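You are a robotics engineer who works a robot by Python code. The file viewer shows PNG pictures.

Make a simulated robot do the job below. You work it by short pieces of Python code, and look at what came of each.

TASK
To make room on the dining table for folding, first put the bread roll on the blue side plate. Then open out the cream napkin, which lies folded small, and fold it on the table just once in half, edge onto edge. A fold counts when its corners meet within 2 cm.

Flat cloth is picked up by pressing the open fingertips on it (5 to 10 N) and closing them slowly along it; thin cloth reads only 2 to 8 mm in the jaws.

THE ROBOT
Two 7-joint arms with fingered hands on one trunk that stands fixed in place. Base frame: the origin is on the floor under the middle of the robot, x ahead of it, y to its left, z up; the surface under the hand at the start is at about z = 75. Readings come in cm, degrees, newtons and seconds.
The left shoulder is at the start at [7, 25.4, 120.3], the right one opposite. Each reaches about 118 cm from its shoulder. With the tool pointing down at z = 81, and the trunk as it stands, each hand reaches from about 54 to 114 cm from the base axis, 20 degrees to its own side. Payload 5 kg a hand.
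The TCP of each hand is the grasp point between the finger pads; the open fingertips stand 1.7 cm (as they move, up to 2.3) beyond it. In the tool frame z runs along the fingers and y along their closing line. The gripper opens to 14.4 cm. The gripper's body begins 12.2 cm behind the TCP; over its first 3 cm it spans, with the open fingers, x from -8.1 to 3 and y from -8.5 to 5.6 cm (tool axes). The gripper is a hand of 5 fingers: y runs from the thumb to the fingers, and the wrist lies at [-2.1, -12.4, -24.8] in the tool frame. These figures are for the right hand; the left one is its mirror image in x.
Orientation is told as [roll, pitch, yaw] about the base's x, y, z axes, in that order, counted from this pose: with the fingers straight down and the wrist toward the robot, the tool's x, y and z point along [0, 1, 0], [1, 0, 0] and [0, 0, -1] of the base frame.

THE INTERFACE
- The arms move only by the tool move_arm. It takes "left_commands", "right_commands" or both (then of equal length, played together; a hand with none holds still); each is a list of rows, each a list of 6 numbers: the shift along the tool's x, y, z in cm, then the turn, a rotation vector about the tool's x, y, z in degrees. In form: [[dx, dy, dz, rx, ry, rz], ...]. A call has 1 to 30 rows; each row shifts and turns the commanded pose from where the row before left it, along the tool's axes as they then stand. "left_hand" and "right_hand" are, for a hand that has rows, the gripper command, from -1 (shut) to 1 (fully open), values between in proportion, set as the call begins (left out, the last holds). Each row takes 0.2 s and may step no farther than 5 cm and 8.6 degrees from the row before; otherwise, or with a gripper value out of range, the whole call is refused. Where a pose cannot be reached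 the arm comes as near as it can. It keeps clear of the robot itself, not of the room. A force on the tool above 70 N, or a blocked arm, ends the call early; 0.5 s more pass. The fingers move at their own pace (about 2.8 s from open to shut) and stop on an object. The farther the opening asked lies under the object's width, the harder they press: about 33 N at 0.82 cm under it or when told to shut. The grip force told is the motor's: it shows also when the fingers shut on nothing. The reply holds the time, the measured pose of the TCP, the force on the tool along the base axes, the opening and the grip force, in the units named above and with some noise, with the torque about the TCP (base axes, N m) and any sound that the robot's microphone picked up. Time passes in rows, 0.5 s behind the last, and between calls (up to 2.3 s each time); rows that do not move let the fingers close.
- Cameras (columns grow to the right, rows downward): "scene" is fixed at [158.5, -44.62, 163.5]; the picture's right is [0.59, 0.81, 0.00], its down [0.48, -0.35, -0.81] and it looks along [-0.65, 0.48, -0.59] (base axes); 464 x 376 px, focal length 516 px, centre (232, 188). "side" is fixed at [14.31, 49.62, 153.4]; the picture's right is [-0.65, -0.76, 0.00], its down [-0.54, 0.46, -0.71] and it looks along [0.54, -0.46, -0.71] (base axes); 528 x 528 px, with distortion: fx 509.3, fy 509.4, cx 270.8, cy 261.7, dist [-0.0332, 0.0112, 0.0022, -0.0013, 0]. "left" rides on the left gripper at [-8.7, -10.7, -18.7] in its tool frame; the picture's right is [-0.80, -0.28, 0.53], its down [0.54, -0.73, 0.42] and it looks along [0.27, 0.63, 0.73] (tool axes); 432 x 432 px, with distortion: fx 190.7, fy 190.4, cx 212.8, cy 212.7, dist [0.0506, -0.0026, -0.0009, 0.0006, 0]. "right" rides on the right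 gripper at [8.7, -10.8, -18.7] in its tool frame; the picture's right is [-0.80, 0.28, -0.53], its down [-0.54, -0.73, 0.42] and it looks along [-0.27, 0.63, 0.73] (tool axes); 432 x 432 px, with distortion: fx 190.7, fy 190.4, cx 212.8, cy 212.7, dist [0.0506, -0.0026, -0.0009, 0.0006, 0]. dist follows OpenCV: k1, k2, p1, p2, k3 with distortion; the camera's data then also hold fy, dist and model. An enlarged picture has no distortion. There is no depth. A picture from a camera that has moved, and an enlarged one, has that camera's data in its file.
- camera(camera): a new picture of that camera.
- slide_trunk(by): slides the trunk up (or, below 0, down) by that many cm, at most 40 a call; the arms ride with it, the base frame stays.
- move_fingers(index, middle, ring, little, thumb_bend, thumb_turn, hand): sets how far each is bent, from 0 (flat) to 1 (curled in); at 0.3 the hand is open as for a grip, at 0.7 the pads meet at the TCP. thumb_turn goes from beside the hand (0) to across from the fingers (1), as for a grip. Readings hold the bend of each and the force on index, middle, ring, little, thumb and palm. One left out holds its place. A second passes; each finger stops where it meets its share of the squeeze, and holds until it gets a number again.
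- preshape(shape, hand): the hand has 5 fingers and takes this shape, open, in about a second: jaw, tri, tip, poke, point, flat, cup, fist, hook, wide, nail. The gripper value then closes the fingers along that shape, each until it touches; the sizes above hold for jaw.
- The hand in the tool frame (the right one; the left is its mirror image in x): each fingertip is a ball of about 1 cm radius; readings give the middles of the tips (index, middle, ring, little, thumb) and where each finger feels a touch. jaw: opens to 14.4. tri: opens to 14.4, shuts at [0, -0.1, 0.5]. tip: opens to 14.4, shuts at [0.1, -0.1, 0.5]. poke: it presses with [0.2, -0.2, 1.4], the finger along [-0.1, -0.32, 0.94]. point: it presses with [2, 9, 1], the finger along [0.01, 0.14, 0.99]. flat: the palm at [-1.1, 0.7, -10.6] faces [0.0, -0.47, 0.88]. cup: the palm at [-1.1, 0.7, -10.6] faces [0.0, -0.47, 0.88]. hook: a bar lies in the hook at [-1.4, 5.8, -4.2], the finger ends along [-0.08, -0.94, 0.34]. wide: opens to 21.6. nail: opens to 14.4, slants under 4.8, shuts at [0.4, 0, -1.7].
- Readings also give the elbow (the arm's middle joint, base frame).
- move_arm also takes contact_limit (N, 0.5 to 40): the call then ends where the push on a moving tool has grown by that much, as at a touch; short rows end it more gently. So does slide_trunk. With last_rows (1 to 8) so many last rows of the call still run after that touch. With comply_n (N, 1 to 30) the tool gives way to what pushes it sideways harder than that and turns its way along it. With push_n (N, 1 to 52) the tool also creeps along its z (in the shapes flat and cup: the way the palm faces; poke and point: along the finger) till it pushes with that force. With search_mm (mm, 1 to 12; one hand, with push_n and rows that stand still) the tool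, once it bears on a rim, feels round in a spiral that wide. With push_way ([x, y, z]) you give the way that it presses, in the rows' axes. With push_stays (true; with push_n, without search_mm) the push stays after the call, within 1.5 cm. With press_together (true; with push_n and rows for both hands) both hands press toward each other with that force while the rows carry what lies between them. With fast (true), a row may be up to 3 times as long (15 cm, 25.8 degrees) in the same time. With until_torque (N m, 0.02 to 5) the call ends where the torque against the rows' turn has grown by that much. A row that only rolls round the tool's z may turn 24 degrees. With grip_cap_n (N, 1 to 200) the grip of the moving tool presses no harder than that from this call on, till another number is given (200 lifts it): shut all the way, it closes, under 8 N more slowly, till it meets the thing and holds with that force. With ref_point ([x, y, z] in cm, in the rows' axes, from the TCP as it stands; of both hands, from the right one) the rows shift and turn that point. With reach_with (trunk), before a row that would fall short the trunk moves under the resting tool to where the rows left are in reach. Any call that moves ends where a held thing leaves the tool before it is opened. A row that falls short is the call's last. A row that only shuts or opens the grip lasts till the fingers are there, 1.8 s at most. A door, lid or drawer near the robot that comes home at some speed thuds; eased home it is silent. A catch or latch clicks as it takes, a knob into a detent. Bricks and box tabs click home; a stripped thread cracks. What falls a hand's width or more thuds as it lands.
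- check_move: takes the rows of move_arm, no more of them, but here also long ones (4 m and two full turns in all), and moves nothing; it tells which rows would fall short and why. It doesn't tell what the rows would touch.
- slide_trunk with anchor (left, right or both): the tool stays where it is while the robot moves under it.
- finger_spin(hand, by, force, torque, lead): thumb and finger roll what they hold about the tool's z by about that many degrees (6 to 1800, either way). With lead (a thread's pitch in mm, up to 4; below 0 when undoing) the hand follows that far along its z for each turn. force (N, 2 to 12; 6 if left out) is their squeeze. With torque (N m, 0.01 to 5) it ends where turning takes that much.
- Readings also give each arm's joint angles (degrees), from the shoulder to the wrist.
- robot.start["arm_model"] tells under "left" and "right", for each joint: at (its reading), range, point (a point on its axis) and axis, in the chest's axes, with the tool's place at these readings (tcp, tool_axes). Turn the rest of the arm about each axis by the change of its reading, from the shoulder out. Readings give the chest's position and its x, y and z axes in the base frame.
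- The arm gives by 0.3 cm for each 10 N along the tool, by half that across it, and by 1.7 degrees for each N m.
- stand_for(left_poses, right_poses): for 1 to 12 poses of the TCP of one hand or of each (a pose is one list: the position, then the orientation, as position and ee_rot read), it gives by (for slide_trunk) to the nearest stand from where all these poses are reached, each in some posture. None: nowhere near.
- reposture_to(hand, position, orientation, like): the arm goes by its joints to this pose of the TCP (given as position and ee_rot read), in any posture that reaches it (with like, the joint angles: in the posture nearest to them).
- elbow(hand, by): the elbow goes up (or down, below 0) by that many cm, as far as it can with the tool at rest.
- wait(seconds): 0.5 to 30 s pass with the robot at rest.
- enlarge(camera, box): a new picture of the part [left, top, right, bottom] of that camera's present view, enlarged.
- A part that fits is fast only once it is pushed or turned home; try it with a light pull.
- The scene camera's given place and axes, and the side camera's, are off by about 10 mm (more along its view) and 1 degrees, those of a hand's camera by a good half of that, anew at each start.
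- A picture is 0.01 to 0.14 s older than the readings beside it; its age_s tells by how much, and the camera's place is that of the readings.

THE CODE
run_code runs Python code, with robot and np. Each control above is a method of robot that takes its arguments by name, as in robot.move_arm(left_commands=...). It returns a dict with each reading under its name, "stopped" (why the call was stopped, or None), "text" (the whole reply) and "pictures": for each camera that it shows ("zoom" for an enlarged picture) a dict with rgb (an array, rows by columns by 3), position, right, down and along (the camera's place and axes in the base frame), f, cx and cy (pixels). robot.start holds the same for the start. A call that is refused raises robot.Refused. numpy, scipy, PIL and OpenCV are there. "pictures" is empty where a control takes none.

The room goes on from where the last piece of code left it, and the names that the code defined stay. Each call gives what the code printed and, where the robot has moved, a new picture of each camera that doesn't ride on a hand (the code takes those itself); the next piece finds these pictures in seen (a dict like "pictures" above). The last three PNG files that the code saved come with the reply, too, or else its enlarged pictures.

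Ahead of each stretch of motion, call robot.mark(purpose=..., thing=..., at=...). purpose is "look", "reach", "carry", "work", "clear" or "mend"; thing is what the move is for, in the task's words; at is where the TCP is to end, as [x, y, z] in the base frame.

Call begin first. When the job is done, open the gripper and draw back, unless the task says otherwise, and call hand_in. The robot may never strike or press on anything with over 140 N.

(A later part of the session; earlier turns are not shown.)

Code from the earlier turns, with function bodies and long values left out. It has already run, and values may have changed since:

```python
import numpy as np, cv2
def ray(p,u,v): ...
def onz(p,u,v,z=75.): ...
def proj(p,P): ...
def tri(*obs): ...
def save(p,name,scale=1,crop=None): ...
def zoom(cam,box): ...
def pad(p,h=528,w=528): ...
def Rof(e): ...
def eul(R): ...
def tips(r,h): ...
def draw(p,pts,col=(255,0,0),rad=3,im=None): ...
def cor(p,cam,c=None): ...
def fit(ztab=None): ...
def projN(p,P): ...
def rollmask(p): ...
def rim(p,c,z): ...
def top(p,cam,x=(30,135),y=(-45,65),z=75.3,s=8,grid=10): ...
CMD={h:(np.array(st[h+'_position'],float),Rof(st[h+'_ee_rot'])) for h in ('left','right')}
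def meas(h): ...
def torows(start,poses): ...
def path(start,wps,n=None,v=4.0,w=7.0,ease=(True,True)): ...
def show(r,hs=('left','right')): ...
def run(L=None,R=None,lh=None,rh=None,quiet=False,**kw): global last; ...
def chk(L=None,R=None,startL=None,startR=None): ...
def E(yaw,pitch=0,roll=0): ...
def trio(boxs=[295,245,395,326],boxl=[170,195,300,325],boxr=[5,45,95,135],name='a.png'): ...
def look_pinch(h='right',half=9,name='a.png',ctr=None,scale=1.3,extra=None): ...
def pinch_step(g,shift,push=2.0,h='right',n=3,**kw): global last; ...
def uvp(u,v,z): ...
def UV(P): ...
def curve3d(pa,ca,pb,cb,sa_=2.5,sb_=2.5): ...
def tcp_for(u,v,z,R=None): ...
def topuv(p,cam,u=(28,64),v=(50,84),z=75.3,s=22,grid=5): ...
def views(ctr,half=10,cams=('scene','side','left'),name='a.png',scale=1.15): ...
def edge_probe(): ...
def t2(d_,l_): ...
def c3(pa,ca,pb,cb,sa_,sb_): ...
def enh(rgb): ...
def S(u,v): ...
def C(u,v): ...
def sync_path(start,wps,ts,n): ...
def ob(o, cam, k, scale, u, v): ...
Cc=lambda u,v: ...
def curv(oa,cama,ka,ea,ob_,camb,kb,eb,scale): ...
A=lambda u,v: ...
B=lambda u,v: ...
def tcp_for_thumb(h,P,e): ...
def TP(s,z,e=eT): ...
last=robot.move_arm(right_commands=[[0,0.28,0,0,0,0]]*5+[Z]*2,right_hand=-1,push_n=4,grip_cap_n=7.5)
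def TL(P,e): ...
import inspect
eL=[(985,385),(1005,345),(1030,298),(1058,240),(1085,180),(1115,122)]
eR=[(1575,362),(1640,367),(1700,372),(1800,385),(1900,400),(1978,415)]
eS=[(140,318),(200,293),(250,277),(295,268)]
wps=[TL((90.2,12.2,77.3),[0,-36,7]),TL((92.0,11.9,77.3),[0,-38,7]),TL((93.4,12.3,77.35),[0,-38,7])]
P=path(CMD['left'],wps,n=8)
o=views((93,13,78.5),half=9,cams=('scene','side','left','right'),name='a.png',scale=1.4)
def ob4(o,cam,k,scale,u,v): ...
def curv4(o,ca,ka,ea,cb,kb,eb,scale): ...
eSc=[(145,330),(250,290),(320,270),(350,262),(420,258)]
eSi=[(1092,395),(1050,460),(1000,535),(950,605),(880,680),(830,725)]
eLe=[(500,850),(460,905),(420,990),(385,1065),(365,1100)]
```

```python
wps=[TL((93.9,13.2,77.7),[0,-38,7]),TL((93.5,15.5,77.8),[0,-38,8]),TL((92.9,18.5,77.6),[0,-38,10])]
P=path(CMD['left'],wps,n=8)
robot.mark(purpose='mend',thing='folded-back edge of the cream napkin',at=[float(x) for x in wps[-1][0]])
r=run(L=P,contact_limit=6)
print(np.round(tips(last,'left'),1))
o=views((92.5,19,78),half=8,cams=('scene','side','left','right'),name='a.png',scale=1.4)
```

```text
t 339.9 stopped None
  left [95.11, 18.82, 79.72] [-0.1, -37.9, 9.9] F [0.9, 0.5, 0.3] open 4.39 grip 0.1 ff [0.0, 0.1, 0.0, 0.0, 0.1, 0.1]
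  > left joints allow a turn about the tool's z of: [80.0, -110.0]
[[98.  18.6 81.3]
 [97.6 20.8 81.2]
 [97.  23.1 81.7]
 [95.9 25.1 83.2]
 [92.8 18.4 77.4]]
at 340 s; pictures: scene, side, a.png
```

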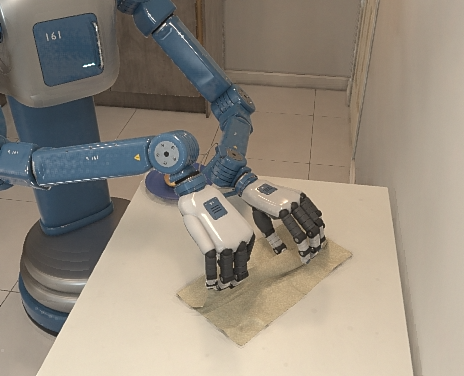

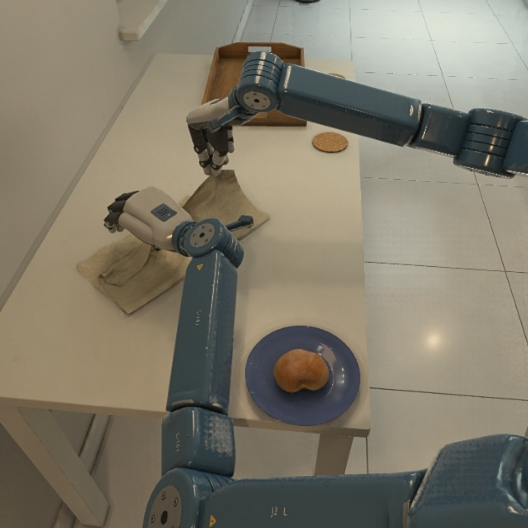

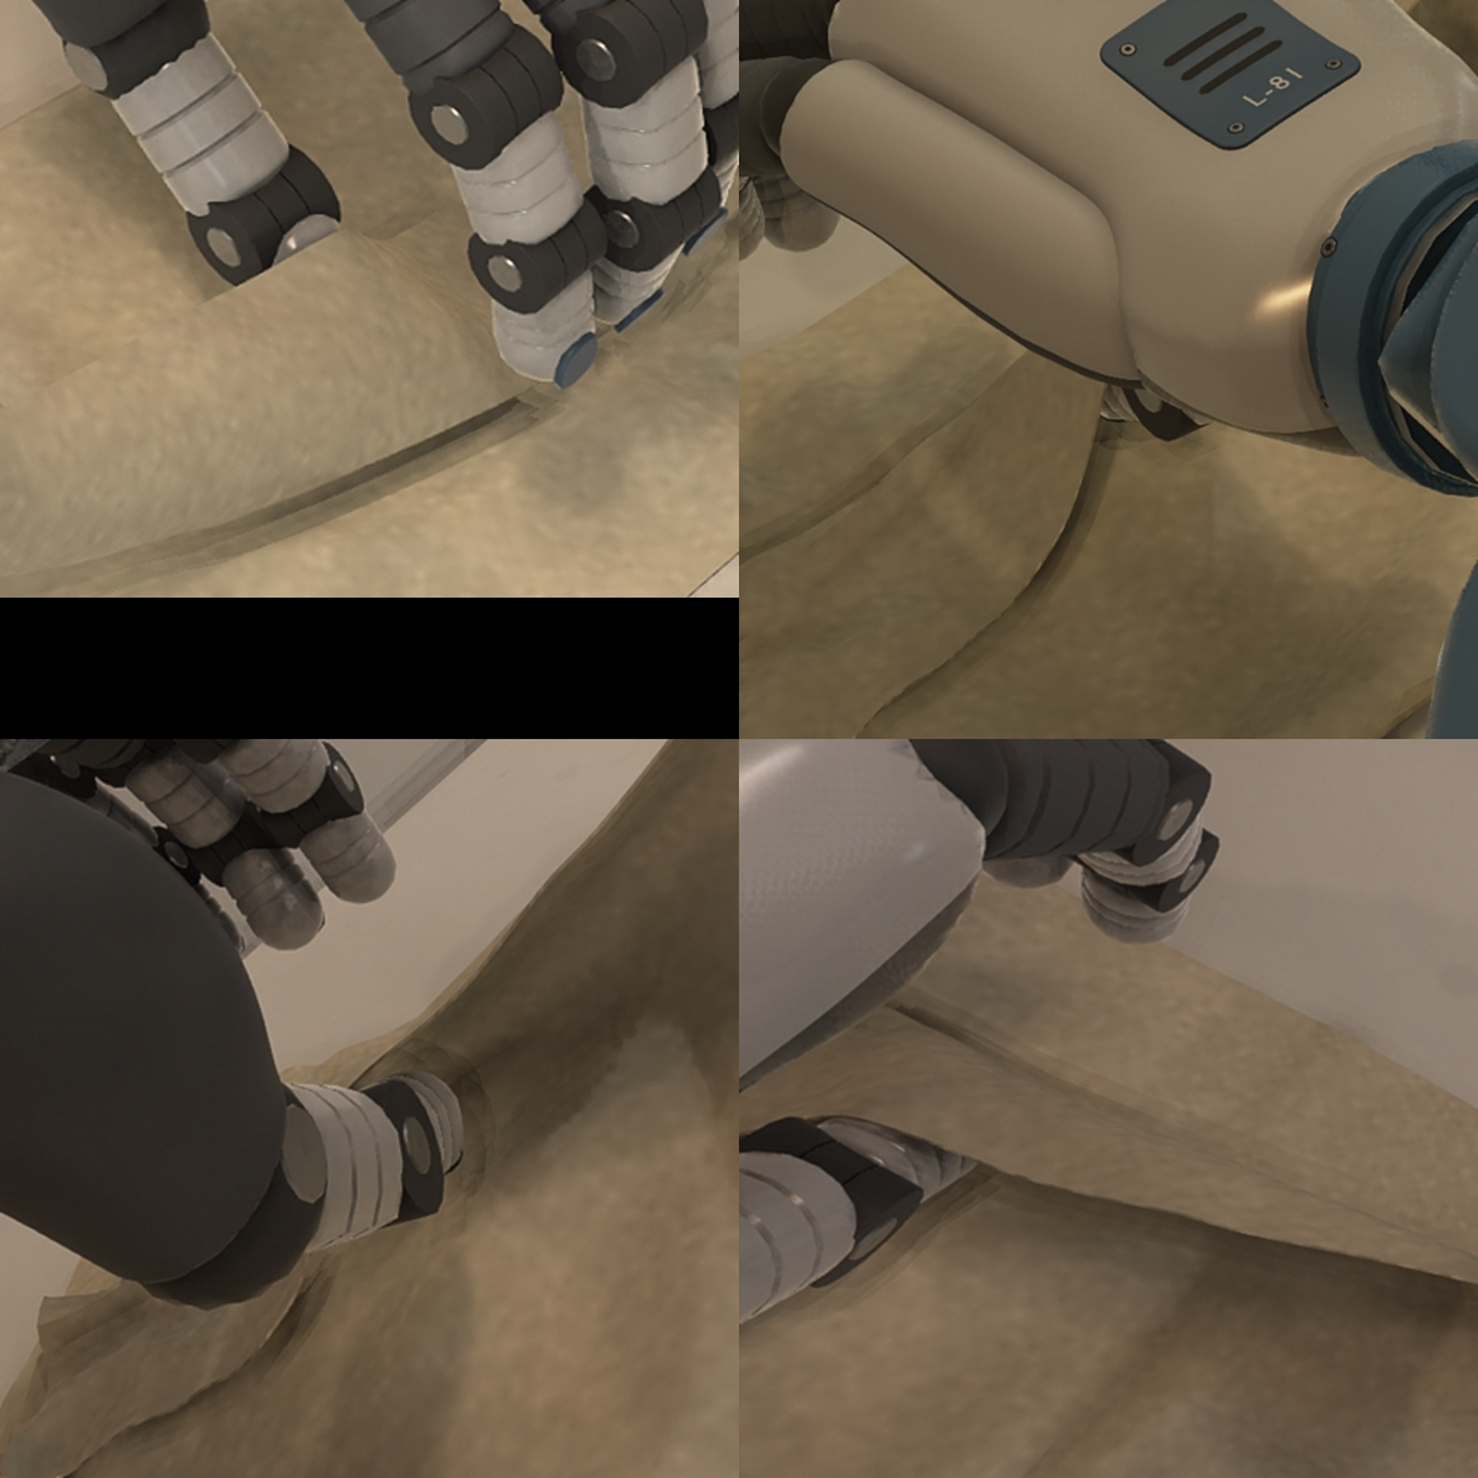

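```python
o=views((90,26,76.5),half=9,cams=('scene','side','left'),name='a.png',scale=1.25)
im=top(o['side'],'side',x=(80,102),y=(14,38),z=76.0,s=40,grid=2)
save(im,'b.png',1)
```

```text
at 343 s; pictures: a.png, b.png
```

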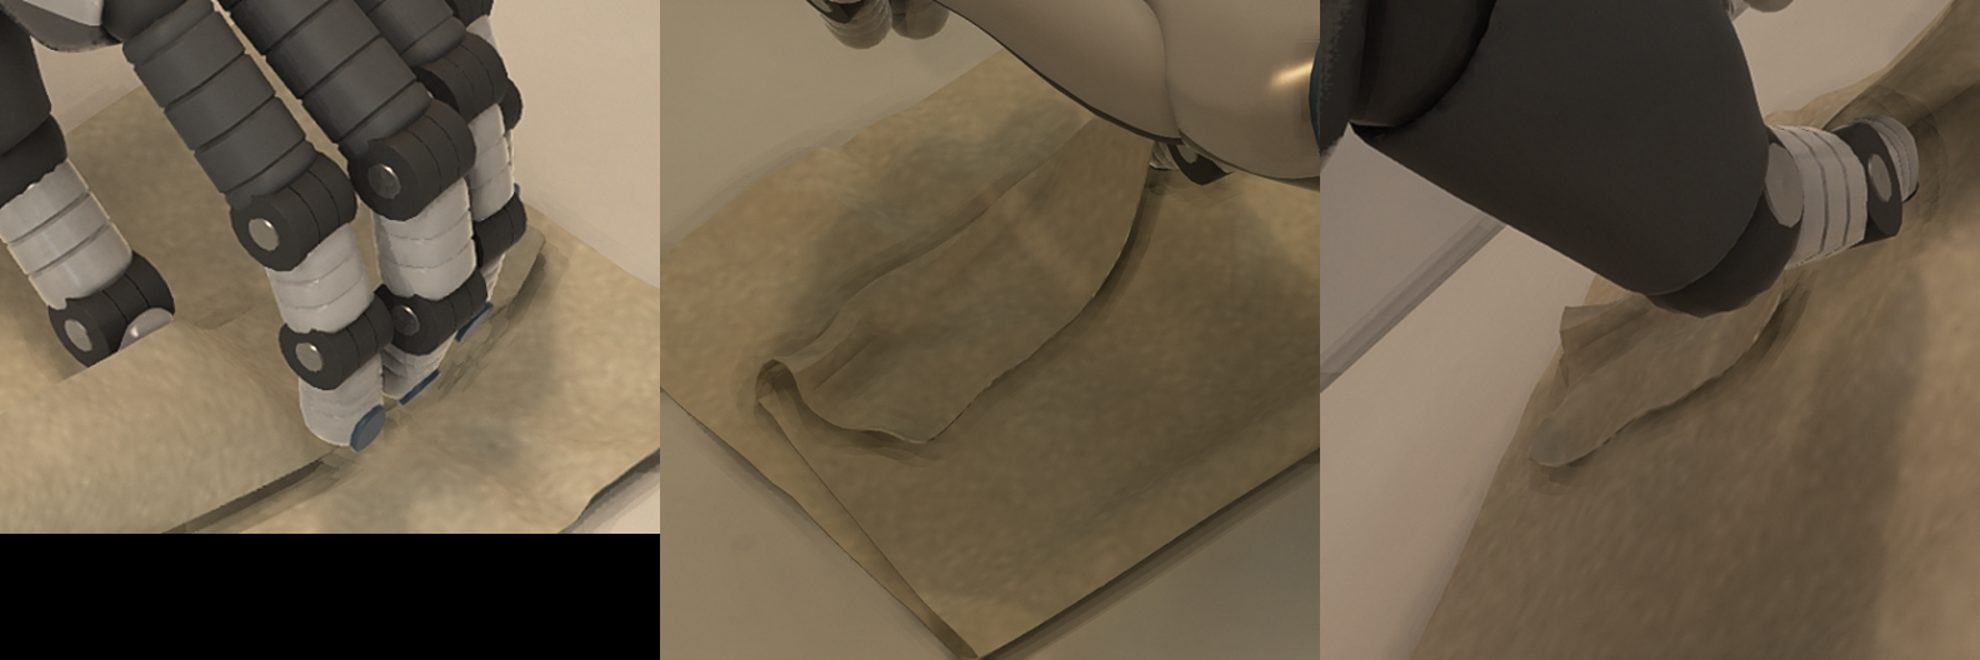

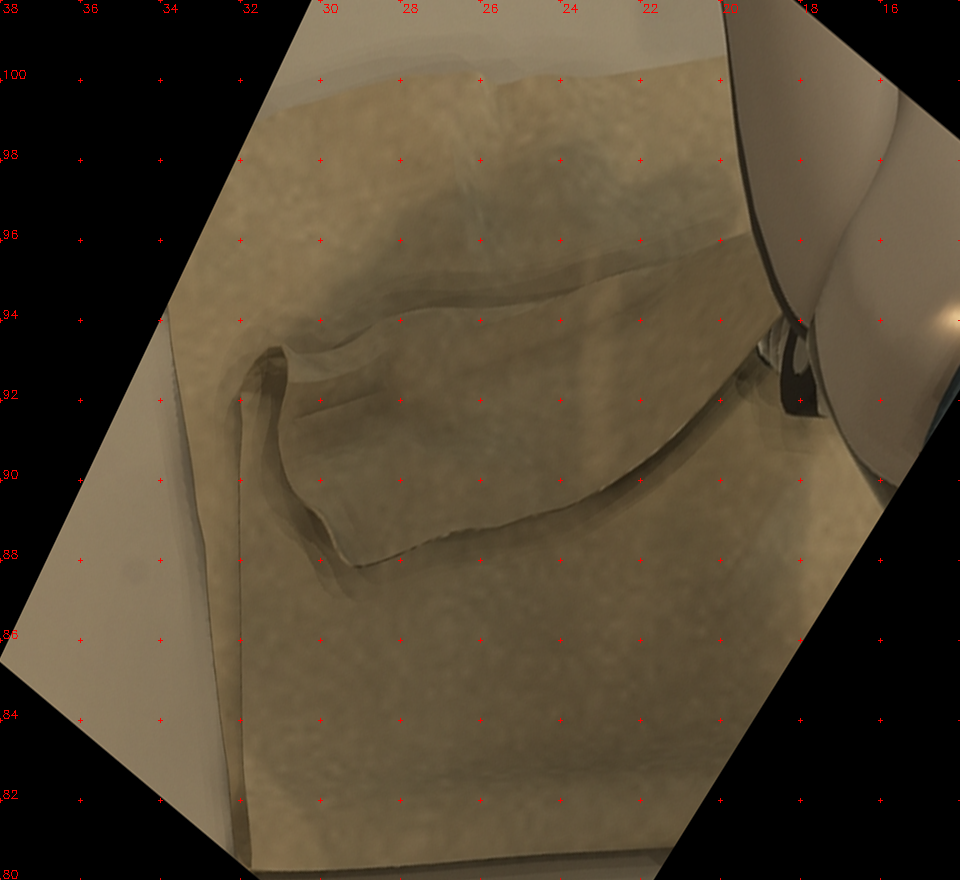

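```python
wps=[TL((92.4,22.0,77.6),[0,-38,11]),TL((91.7,26.2,77.6),[0,-37,11])]
P=path(CMD['left'],wps,n=8)
robot.mark(purpose='mend',thing='folded-back corner of the cream napkin',at=[float(x) for x in wps[-1][0]])
r=run(L=P,contact_limit=6)
print(np.round(tips(last,'left'),1))
o=views((91.5,27,78),half=7,cams=('scene','side','left','right'),name='a.png',scale=1.4)
```

```text
t 346.2 stopped None
  left [93.95, 26.65, 79.83] [-0.3, -36.9, 11.0] F [-0.8, -0.2, -0.6] open 4.39 grip 0.1 ff [0.1, 0.0, 0.0, 0.0, 0.0, 0.0]
  > left joints allow a turn about the tool's z of: [70.0, -180.0]
[[96.9 26.5 81.4]
 [96.4 28.7 81.3]
 [95.8 31.  81.7]
 [94.7 33.  83.3]
 [91.6 26.2 77.6]]
at 346 s; pictures: scene, side
```

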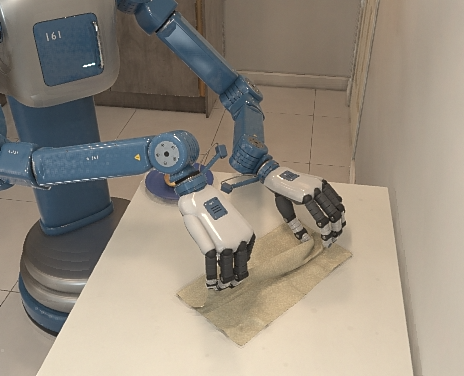

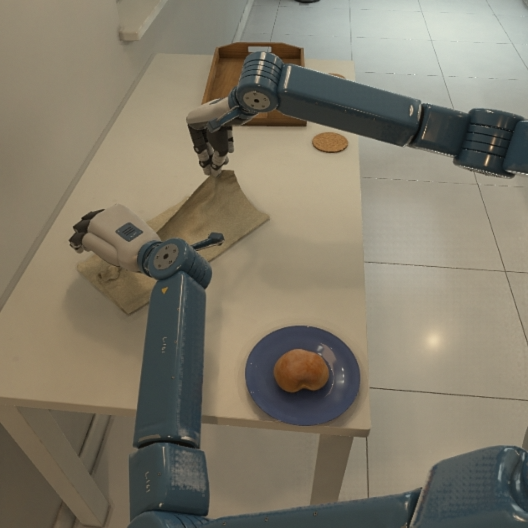

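```python
print(o.keys())
o=views((91.5,27,78),half=6,cams=('scene','side','left'),name='a.png',scale=1.25)
o2=views((91.5,25,78),half=10,cams=('right',),name='b.png',scale=1.5)
```

```text
dict_keys(['scene', 'side', 'left'])
Traceback (most recent call last):
  File "code147", line 3, in <module>
    o2=views((91.5,25,78),half=10,cams=('right',),name='b.png',scale=1.5)
  File "code71", line 8, in views
    return look_pinch(half=half,ctr=ctr,extra=list(cams),name=name,scale=scale)
  File "code21", line 19, in look_pinch
    else: im=np.hstack(ims)
             ~~~~~~~~~^^^^^
ValueError: need at least one array to concatenate
at 350 s; pictures: a.png
```

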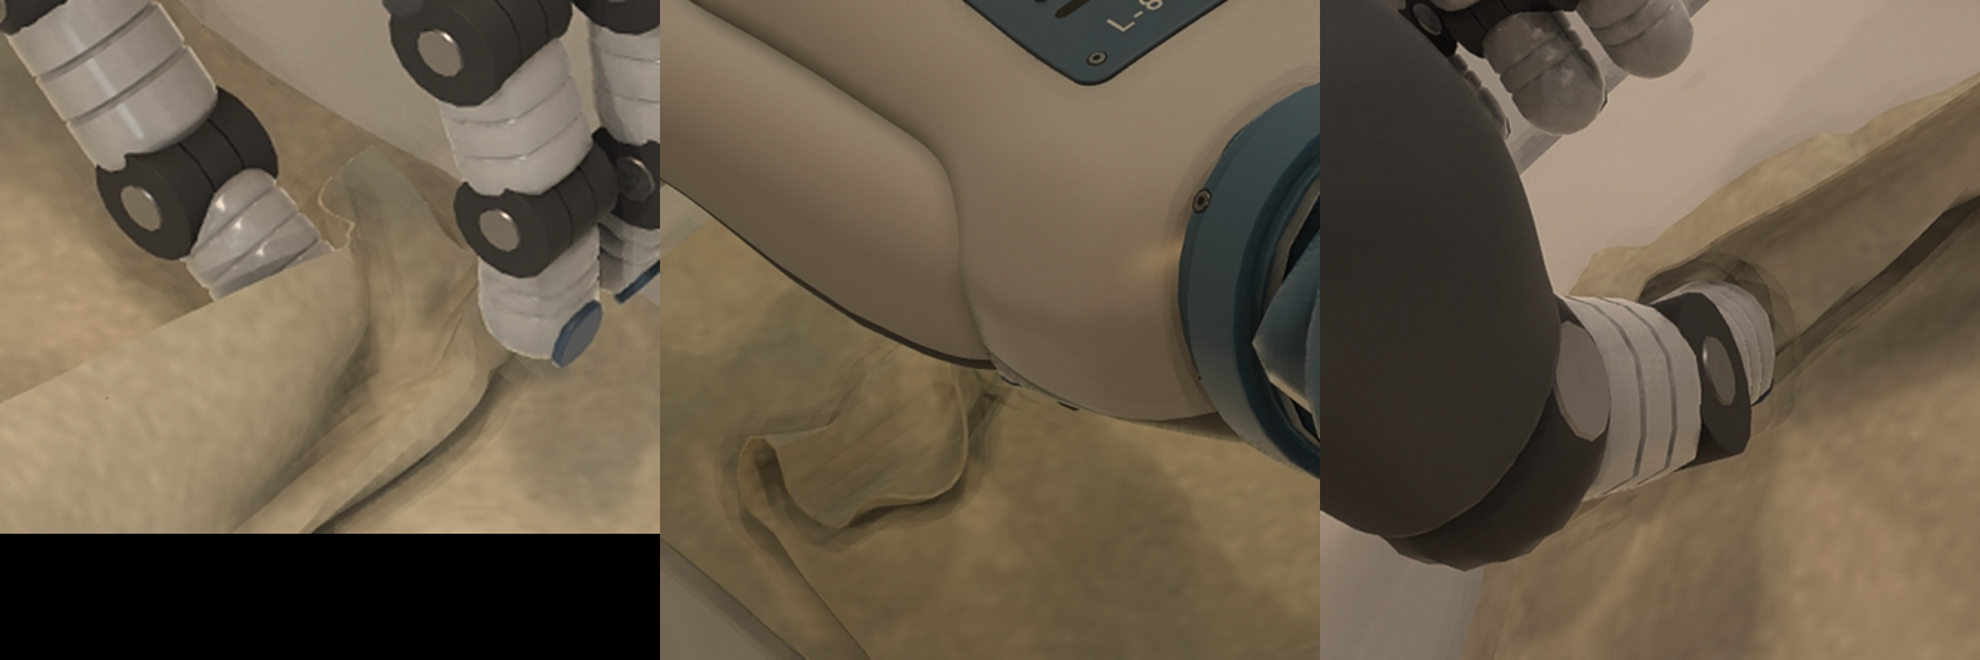

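```python
B=tips(last,'left')[4];print(B)
ims=[]
o=views(B+[0,1,0.3],half=3.6,cams=('scene','side','left'),name='a.png',scale=1.25)
for k,cam in enumerate(['scene','side','left']):
    q=cor(o[cam],cam);im=cv2.resize(enh(o[cam]['rgb']),None,fx=660/o[cam]['rgb'].shape[1],fy=660/o[cam]['rgb'].shape[1],interpolation=cv2.INTER_CUBIC);s=660/o[cam]['rgb'].shape[1]
    uv=projN(q,B)[0]*s;r=q['f']*1.0/((B-q['position'])@q['along'])*s
    cv2.circle(im,(int(uv[0]),int(uv[1])),int(r),(255,0,0),1)
    t=projN(q,B+[0,0,1.2])[0]*s;cv2.drawMarker(im,(int(t[0]),int(t[1])),(0,0,255),cv2.MARKER_CROSS,9,1)
    d=Rof(last['left_ee_rot'])[:,1];t=projN(q,B+1.2*d)[0]*s;cv2.drawMarker(im,(int(t[0]),int(t[1])),(0,255,0),cv2.MARKER_CROSS,9,1)
    print(cam,uv,r)
    ims.append(np.pad(im,((0,660-im.shape[0]),(0,0),(0,0))))
save(np.hstack(ims),'a.png',1)
```

```text
[91.59 26.21 77.56]
scene [257.97 323.86] 90.54442585497453
side [418.42 302.53] 90.55514835793245
left [419.89 324.56] 93.52098541189181
at 352 s; pictures: a.png
```

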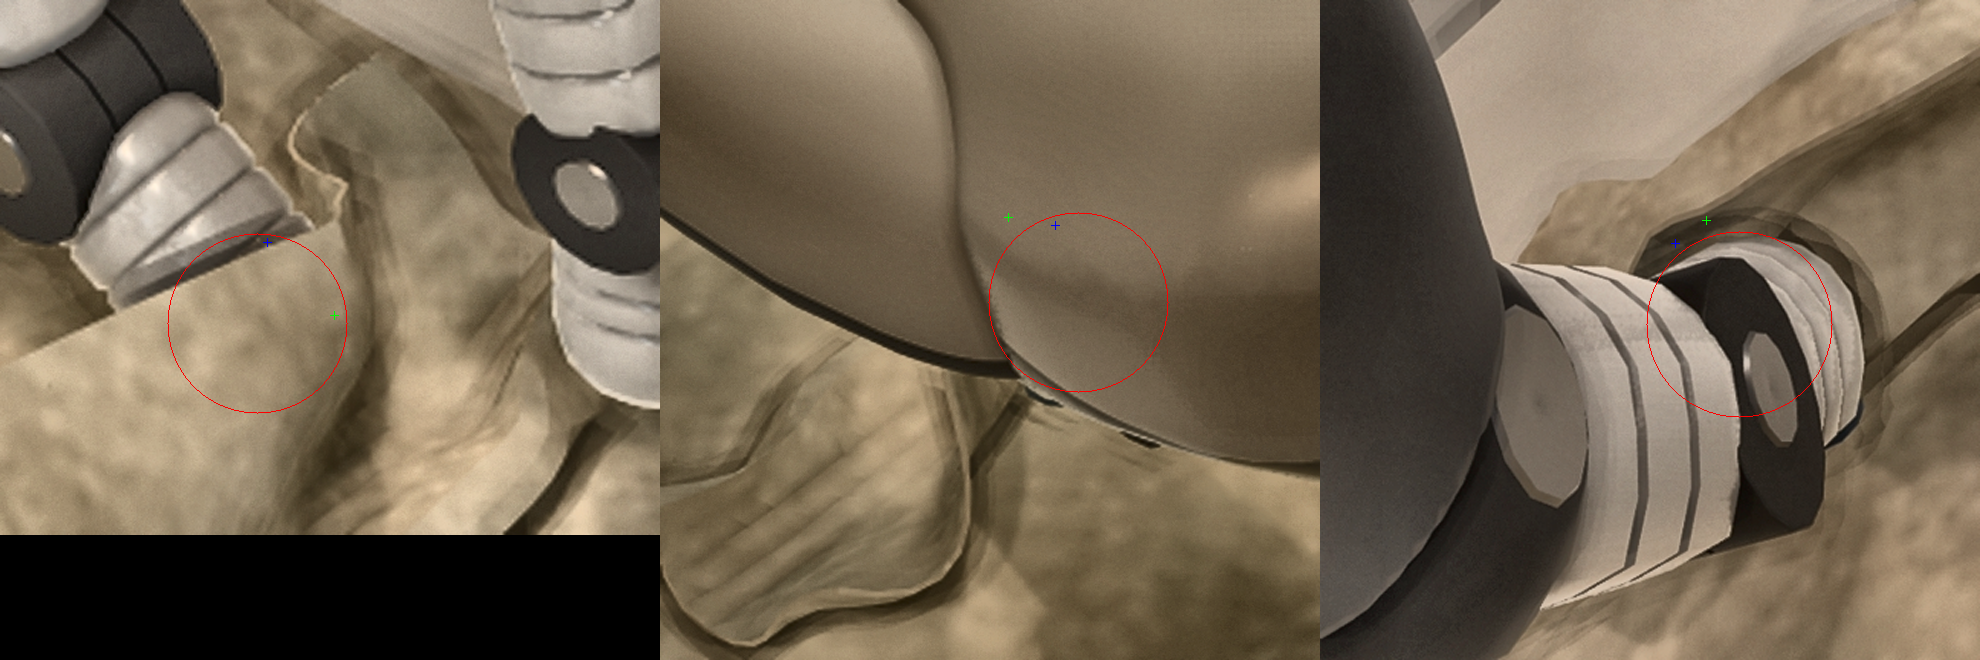

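```python
tipL3,res=tri(ob(o,'side',1,1.25,945,585),ob(o,'scene',0,1.25,295,145));print(np.round(tipL3,1),res)
p0,R0=CMD['left']
P=[(p0+np.array([-0.8,-0.15,-0.75])*t,R0) for t in np.linspace(0,1,9)[1:]]
P+= [P[-1]]*3
robot.mark(purpose='reach',thing='left corner of the cream napkin',at=[float(x) for x in P[-1][0]])
r=run(L=P,lh=-1,grip_cap_n=7.5)
print(np.round(tips(last,'left'),1))
o=views(np.array(last['left_position'])+[0,1,-0.5],half=6,cams=('scene','side','left'),name='a.png',scale=1.25)
```

```text
[89.2 29.1 77. ] [0.09, 0.09]
t 354.8 stopped None
  left [93.13, 26.54, 79.02] [-0.3, -36.9, 11.0] F [-0.6, -0.6, -1.0] open 0.0 grip 7.6 ff [0.1, 0.1, 0.0, 0.0, 0.0, 0.1]
  > left joints allow a turn about the tool's z of: [70.0, -180.0]
[[94.3 26.1 79.6]
 [93.2 28.3 79.1]
 [91.9 30.2 78.8]
 [89.6 31.9 79.4]
 [93.4 26.6 77.9]]
at 355 s; pictures: scene, side, a.png
```

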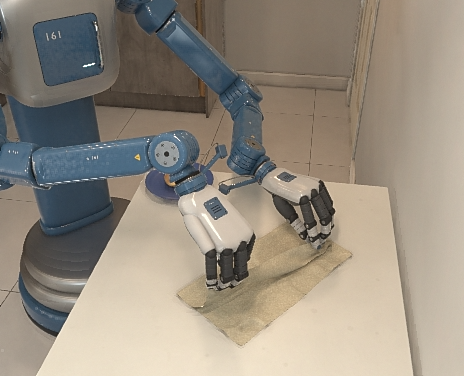

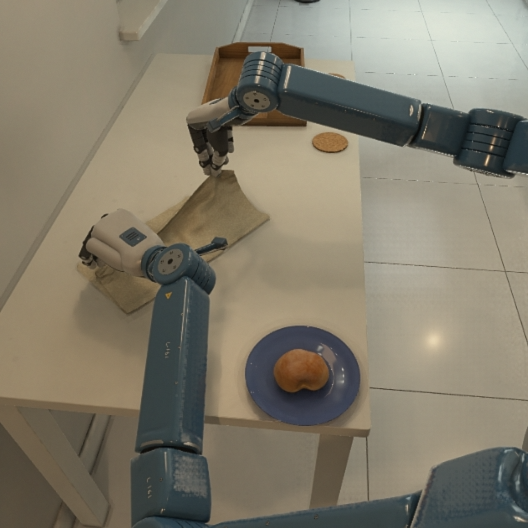

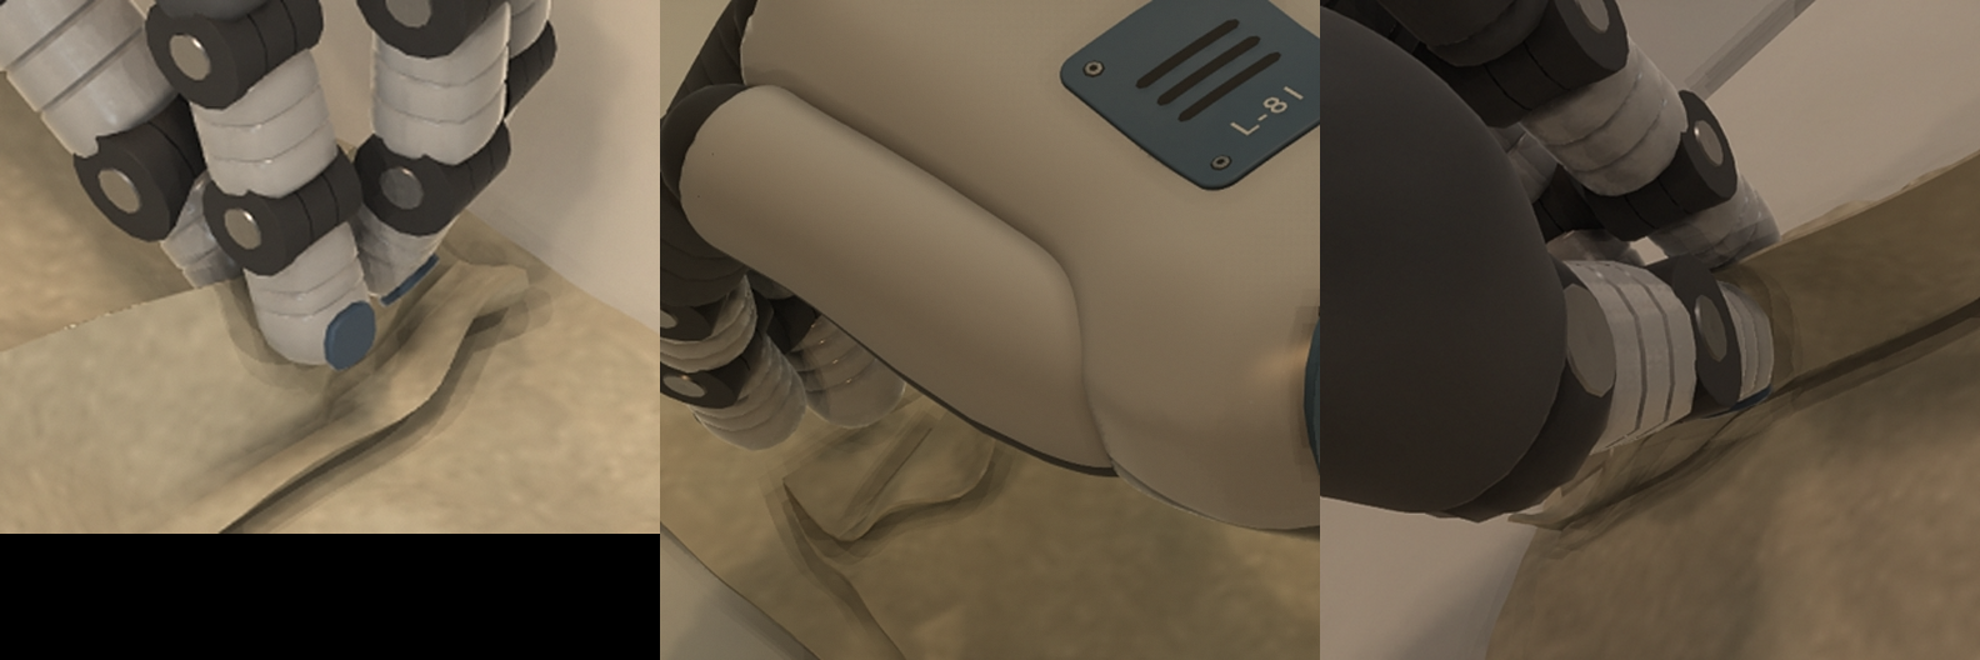

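```python
wps=[((93.0,26.8,81.5),[0,-31,11]),((92.6,27.4,85.8),[0,-12,10])]
P=path(CMD['left'],wps,n=9)
print(chk(L=P))
robot.mark(purpose='work',thing='fold the cream napkin',at=[92.6,27.4,85.8])
r=run(L=P)
print(np.round(tips(last,'left'),1))
o=views((92,15,80),half=25,cams=('scene','side','left'),name='a.png',scale=1.25)
o2=views(np.array(last['left_position'])+[0,1,-2],half=8,cams=('scene','side','left'),name='b.png',scale=1.25)
```

```text
every row is in reach
left fingertips at the last pose, as now bent (base frame): [[93.7, 26.9, 85.9], [92.5, 29.2, 85.6], [91.2, 31.2, 85.8], [89.4, 32.9, 87.1], [92.3, 27.3, 84.6]]
None
t 359.5 stopped None
  left [92.52, 27.32, 85.9] [-3.4, -48.6, 23.4] F [-0.1, -0.2, -0.8] open 0.0 grip 7.9 ff [0.0, 0.0, 0.1, 0.0, 0.1, 0.0]
  > left joints allow a turn about the tool's z of: [230.0, -100.0]
[[93.6 27.1 86.7]
 [92.2 29.  85.9]
 [90.7 30.7 85.4]
 [88.1 32.  85.6]
 [93.  27.4 84.9]]
at 361 s; pictures: scene, side, a.png, b.png
```

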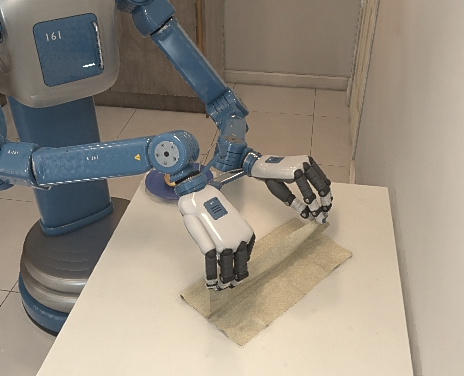

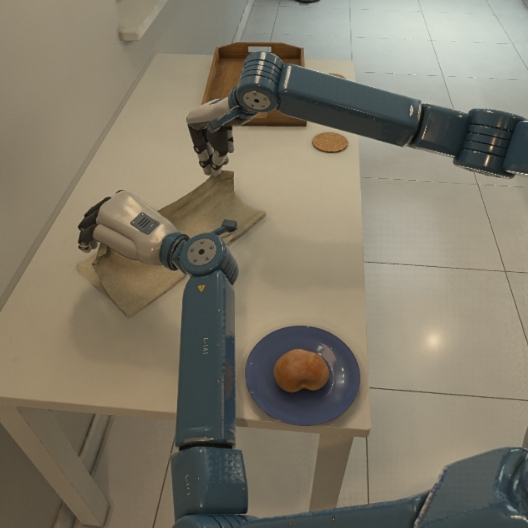

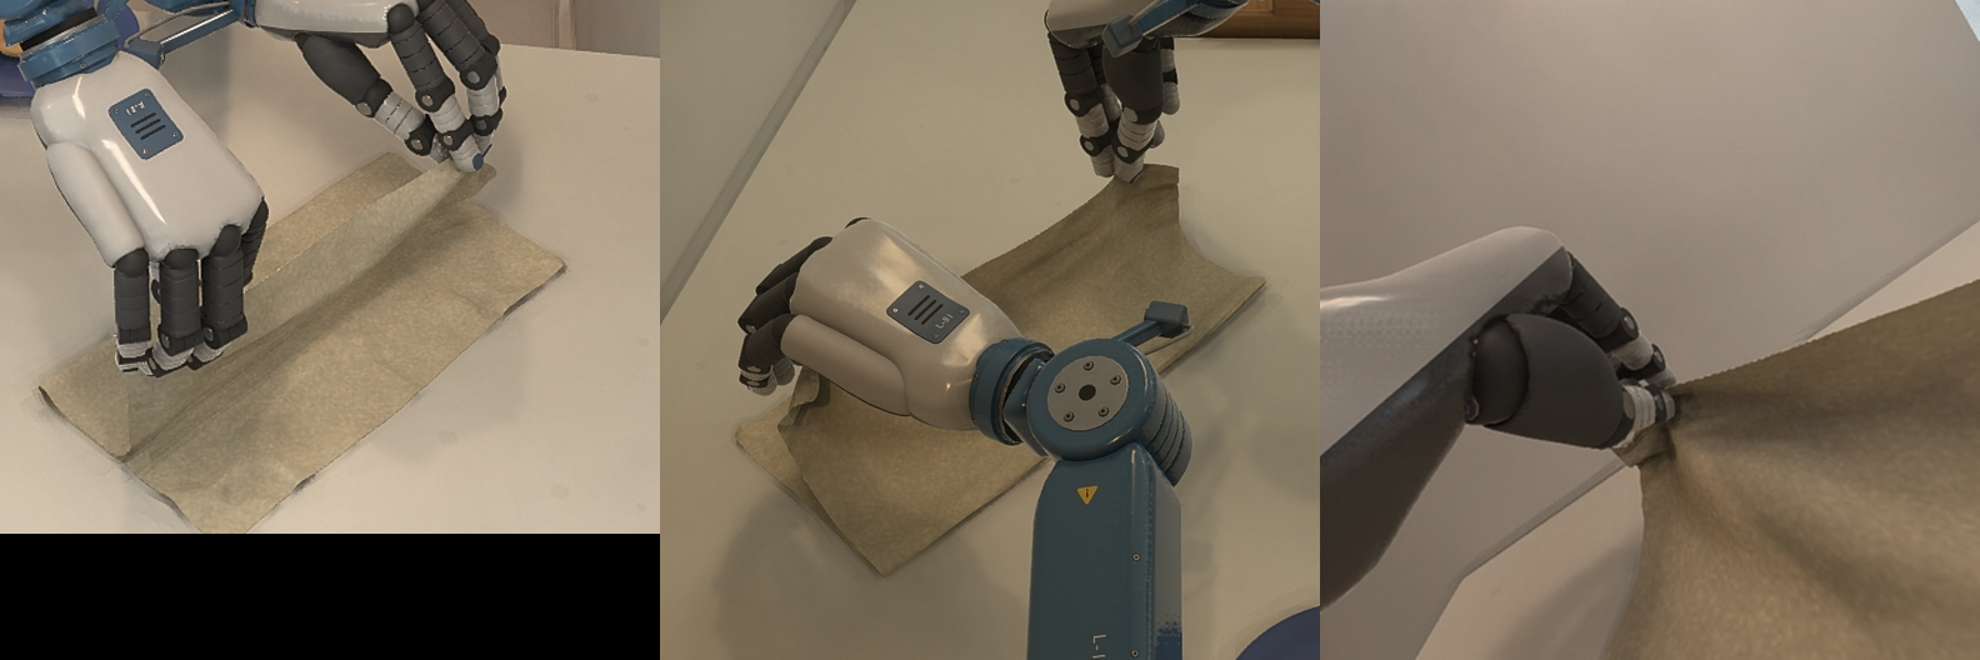

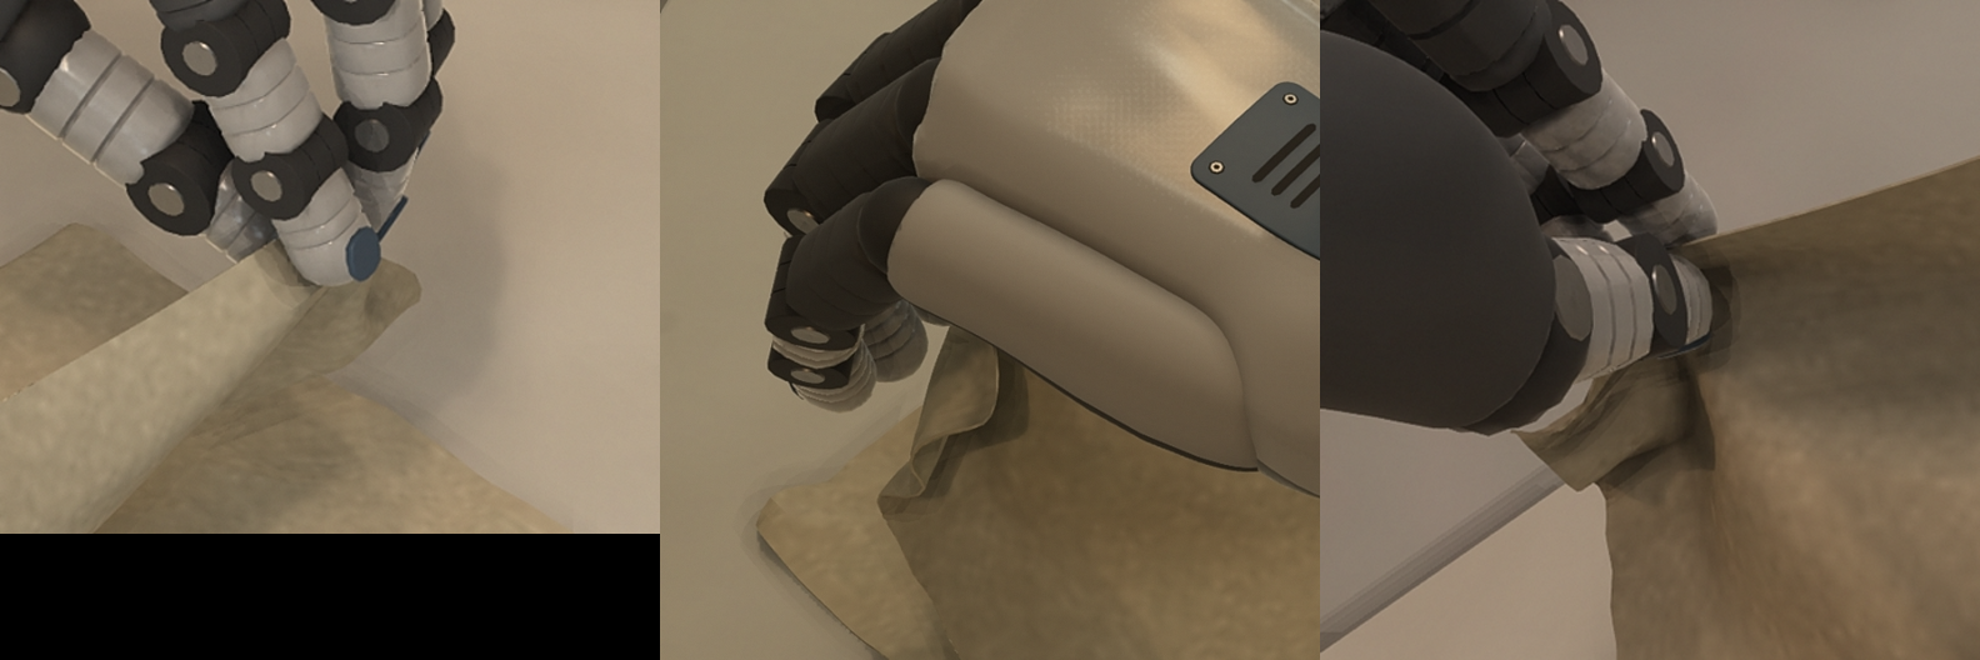

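```python
print(last['text'])
print(robot.start['arm_model']['left'])
print(CMD['left'], eul(CMD['left'][1]))
print(np.round(torows(P[0],P[1:]),2))
```

```text
t: 359.5
left_position: [92.52, 27.32, 85.9]
left_ee_rot: [-3.4, -48.6, 23.4]
left_ft_force: [-0.1, -0.2, -0.8]
left_wrist_torque: [0.0, -0.01, 0.02]
left_opening: 0.0
left_gripper_force: 7.9
left_shape: jaw
left_bend: [0.68, 0.71, 0.71, 0.71, 0.7, 1.0]
left_finger forces: [0.0, 0.0, 0.1, 0.0, 0.1, 0.0]
left_fingertips: [[-0.84, 0.71, 0.74], [1.6, 0.31, 0.47], [3.86, 0.2, -0.01], [6.15, 0.63, -1.72], [0.04, -1.0, 0.61]]
left_joint angles: [30.0, 25.9, -36.5, 97.1, -37.4, -60.8, 71.8]
left_elbow: [31.09, 43.74, 84.27]
right_position: [96.57, -0.87, 86.39]
right_ee_rot: [-0.1, -2.9, 6.8]
right_ft_force: [0.2, -0.4, -1.3]
right_wrist_torque: [0.03, -0.03, 0.01]
right_opening: 0.0
right_gripper_force: 7.6
right_shape: jaw
right_bend: [0.68, 0.71, 0.71, 0.71, 0.7, 1.0]
right_finger forces: [0.0, 0.0, 0.0, 0.0, 0.0, 0.0]
right_fingertips: [[1.02, 0.61, 0.67], [-1.44, 0.47, 0.64], [-3.89, 0.36, 0.0], [-6.08, 0.57, -1.77], [-0.01, -0.84, 0.49]]
right_joint angles: [65.7, 12.0, -57.2, 67.6, 31.9, -71.6, 38.6]
right_elbow: [50.2, -32.04, 102.5]
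left joints allow a turn about the tool's z of: [230.0, -100.0]
trunk travel left (down, up): [-29.9, 64.1]
chest position: [0.68, -0.05, 119.98]
chest axes: [[1.0, -0.0001, -0.0065], [0.0001, 1.0, -0.0008], [0.0065, 0.0008, 1.0]]
{'at': [25.44, 57.82, -5.78, 124.99, 53.61, -93.7, 32.0], 'range': [[-66.0, 170.0], [-23.0, 147.0], [-147.0, 147.0], [2.0, 144.0], [-164.0, 164.0], [-115.0, 115.0], [-172.0, 172.0]], 'point': [[6.35, 16.97, 0.11], [6.35, 25.18, 0.12], [9.6, 37.07, -6.6], [20.46, 64.63, -21.02], [31.75, 59.63, -13.86], [50.31, 44.06, 2.75], [53.66, 44.07, -1.61]], 'axis': [[0.0, -1.0, -0.0016], [0.9007, -0.0007, 0.4344], [-0.2314, -0.8471, 0.4784], [0.2751, -0.5286, -0.803], [-0.6318, 0.5302, -0.5654], [-0.4201, -0.8473, -0.325], [-0.6092, -0.002, 0.793]], 'slides': [False, False, False, False, False, False, False], 'tcp': [62.97, 41.99, -21.96], 'tool_axes': [[-0.0002, 1.0, 0.0025], [1.0, 0.0001, 0.0093], [0.0093, 0.0025, -1.0]]}
(array([92.6, 27.4, 85.8]), array([[-0.35,  0.61,  0.71],
       [ 0.93,  0.26,  0.24],
       [-0.04,  0.75, -0.66]])) [ -0. -12.  10.]
[[ 0.02  0.09 -0.13 -5.08  0.67 -1.7 ]
 [ 0.06  0.28 -0.34 -6.78  0.9  -2.27]
 [ 0.08  0.46 -0.43 -6.78  0.9  -2.27]
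 [ 0.08  0.62 -0.45 -6.78  0.9  -2.27]
 [ 0.07  0.84 -0.45  0.73  0.81 -0.51]
 [ 0.12  1.4  -0.76  7.09  0.77  1.03]
 [ 0.14  1.19 -0.85  5.32  0.58  0.77]
 [ 0.08  0.54 -0.47  2.48  0.27  0.36]]
at 361 s; pictures: none, as the robot has not moved
```

```python
R0=np.array([[0,1,0],[1,0,0],[0,0,-1.]])
print(eul(CMD['left'][1]), eul(CMD['right'][1]))
for p_,R_ in P: print(np.round(eul(R_),0),np.round(p_+R_@[2.1,-12.4,-24.8],1),np.round(p_+R_@[-8.7,-10.7,-18.7],1))
zs=zoom('scene',[165,190,365,352]);zd=zoom('side',[60,140,290,370])
save(np.hstack([top(zs,'scene',x=(72,112),y=(-15,42),z=75.4,s=16,grid=5),top(zd,'side',x=(72,112),y=(-15,42),z=75.4,s=16,grid=5)]),'a.png',1)
zp=zoom('side',[230,300,380,450]);save(zp['rgb'],'b.png',1)
```

```text
[ -3.45 -48.73  23.36] [ 0. -3.  7.]
[ -0. -39.  12.] [68.  23.4 90.4] [75.3 13.9 86.8]
[ -1. -44.  14.] [67.2 22.6 88.3] [75.1 13.3 85.3]
[ -3. -51.  18.] [66.5 21.4 85.6] [75.  12.5 83.4]
[ -6. -58.  23.] [66.2 20.4 82.9] [75.3 11.9 81.8]
[-11. -64.  30.] [66.2 19.4 80.4] [75.8 11.2 80.3]
[-11. -63.  31.] [66.3 19.1 81.8] [75.9 11.1 81.5]
[ -7. -56.  26.] [66.2 19.5 86.8] [75.7 11.4 85.6]
[ -4. -51.  24.] [66.5 19.9 90.8] [75.8 11.8 88.9]
[ -3. -49.  23.] [66.7 20.1 92.7] [75.9 11.9 90.4]
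at 364 s; pictures: a.png, b.png
```

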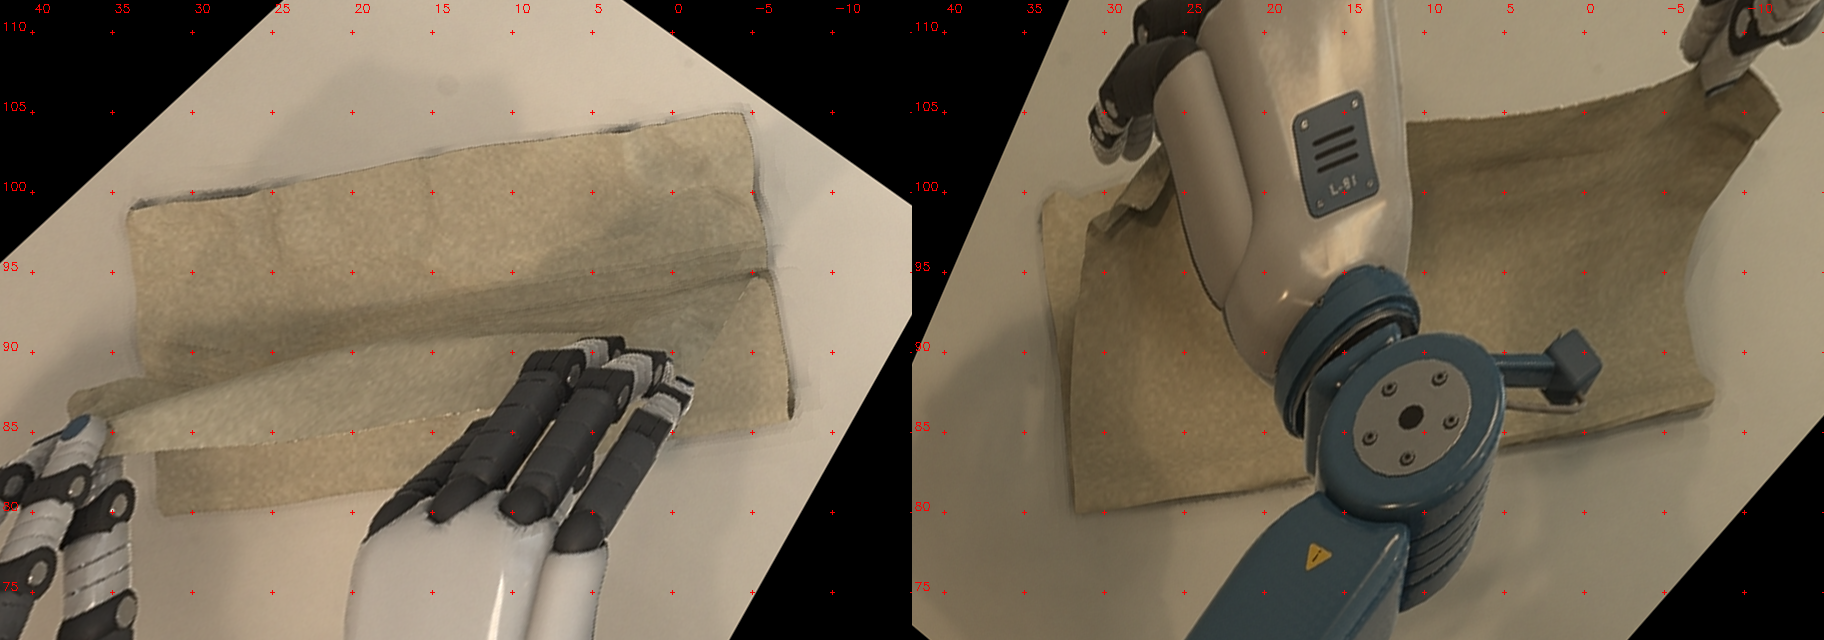

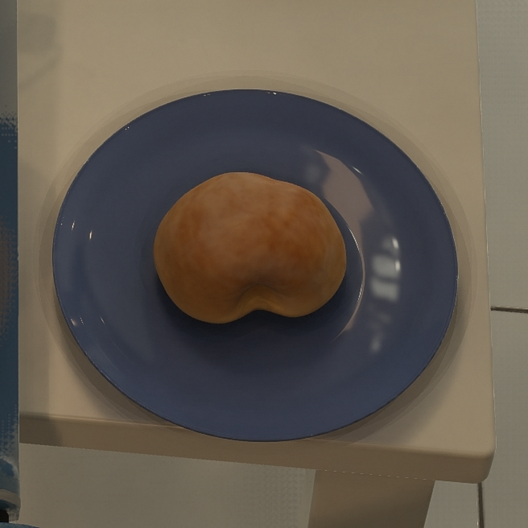

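```python
CMD['left']=(CMD['left'][0],meas('left')[1])
PL=sync_path(CMD['left'],[((94.2,27.9,84.6),[0,-22,14]),((96.4,28.6,81.5),[0,3,9])],[0.5,1],11)
PR=sync_path(CMD['right'],[((98.8,-0.4,84.9),[0,-3.5,8]),((101.3,0.1,81.5),[0,-4,9])],[0.5,1],11)
chk(L=PL,R=PR)
for (a,A),(b,B_) in zip(PL,PR):
    pl=a+A@[-0.4,-0.15,0.67];pr=b+B_@[0.5,-0.1,0.6]
    print(np.round(eul(A)),np.round(pl,1),np.round(pr,1),round(np.linalg.norm(pl-pr),1),np.round(a+A@[2.1,-12.4,-24.8],1),round(np.linalg.norm(a+A@[-8.7,-10.7,-18.7]-b-B_@[8.7,-10.8,-18.7]),1))
r_=np.array(torows(CMD['left'],PL));print(np.linalg.norm(r_[:,3:],axis=1).max())
```

```text
every row is in reach
left fingertips at the last pose, as now bent (base frame): [[97.1, 27.8, 80.7], [96.3, 30.3, 81.0], [96.0, 32.5, 81.5], [96.0, 34.8, 83.2], [95.3, 28.5, 80.9]]
right fingertips at the last pose, as now bent (base frame): [[101.8, 1.2, 80.8], [102.1, -1.3, 80.9], [102.3, -3.7, 81.4], [102.8, -5.8, 83.2], [100.6, 0.0, 80.9]]
[ -3. -47.  22.] [93.2 27.2 85.2] [96.5 -0.3 85.7] 27.7 [67.  20.4 93.7] 16.5
[ -2. -42.  21.] [93.4 27.2 85.1] [96.9 -0.2 85.6] 27.7 [67.7 21.2 95.6] 15.4
[ -1. -37.  18.] [93.7 27.3 84.8] [97.4 -0.1 85.3] 27.7 [69.  22.2 98. ] 14.1
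[ -0. -31.  17.] [93.9 27.4 84.5] [97.9 -0.1 84.9] 27.7 [ 70.6  23.3 100.1] 13.0
[ -0. -25.  15.] [94.2 27.5 84.1] [98.4  0.  84.5] 27.8 [ 72.5  24.4 102.1] 12.1
[  0. -19.  13.] [94.6 27.6 83.7] [98.9  0.1 84. ] 27.8 [ 74.6  25.3 103.7] 11.4
[  0. -14.  12.] [94.9 27.7 83.2] [99.5  0.2 83.4] 27.9 [ 76.9  26.2 105. ] 10.9
[ 0. -8. 11.] [95.3 27.9 82.5] [100.    0.3  82.7] 27.9 [ 79.3  27.1 105.9] 10.8
[ 0. -3. 10.] [95.8 28.  81.8] [100.5   0.5  81.9] 28.0 [ 82.   28.  106.6] 11.1
[0. 1. 9.] [96.1 28.1 81.1] [101.    0.5  81.2] 28.0 [ 84.1  28.6 106.8] 11.5
[-0.  3.  9.] [96.3 28.2 80.8] [101.2   0.6  80.9] 28.0 [ 85.1  28.9 106.9] 11.8
6.026060005727366
at 366 s; pictures: scene, side
```

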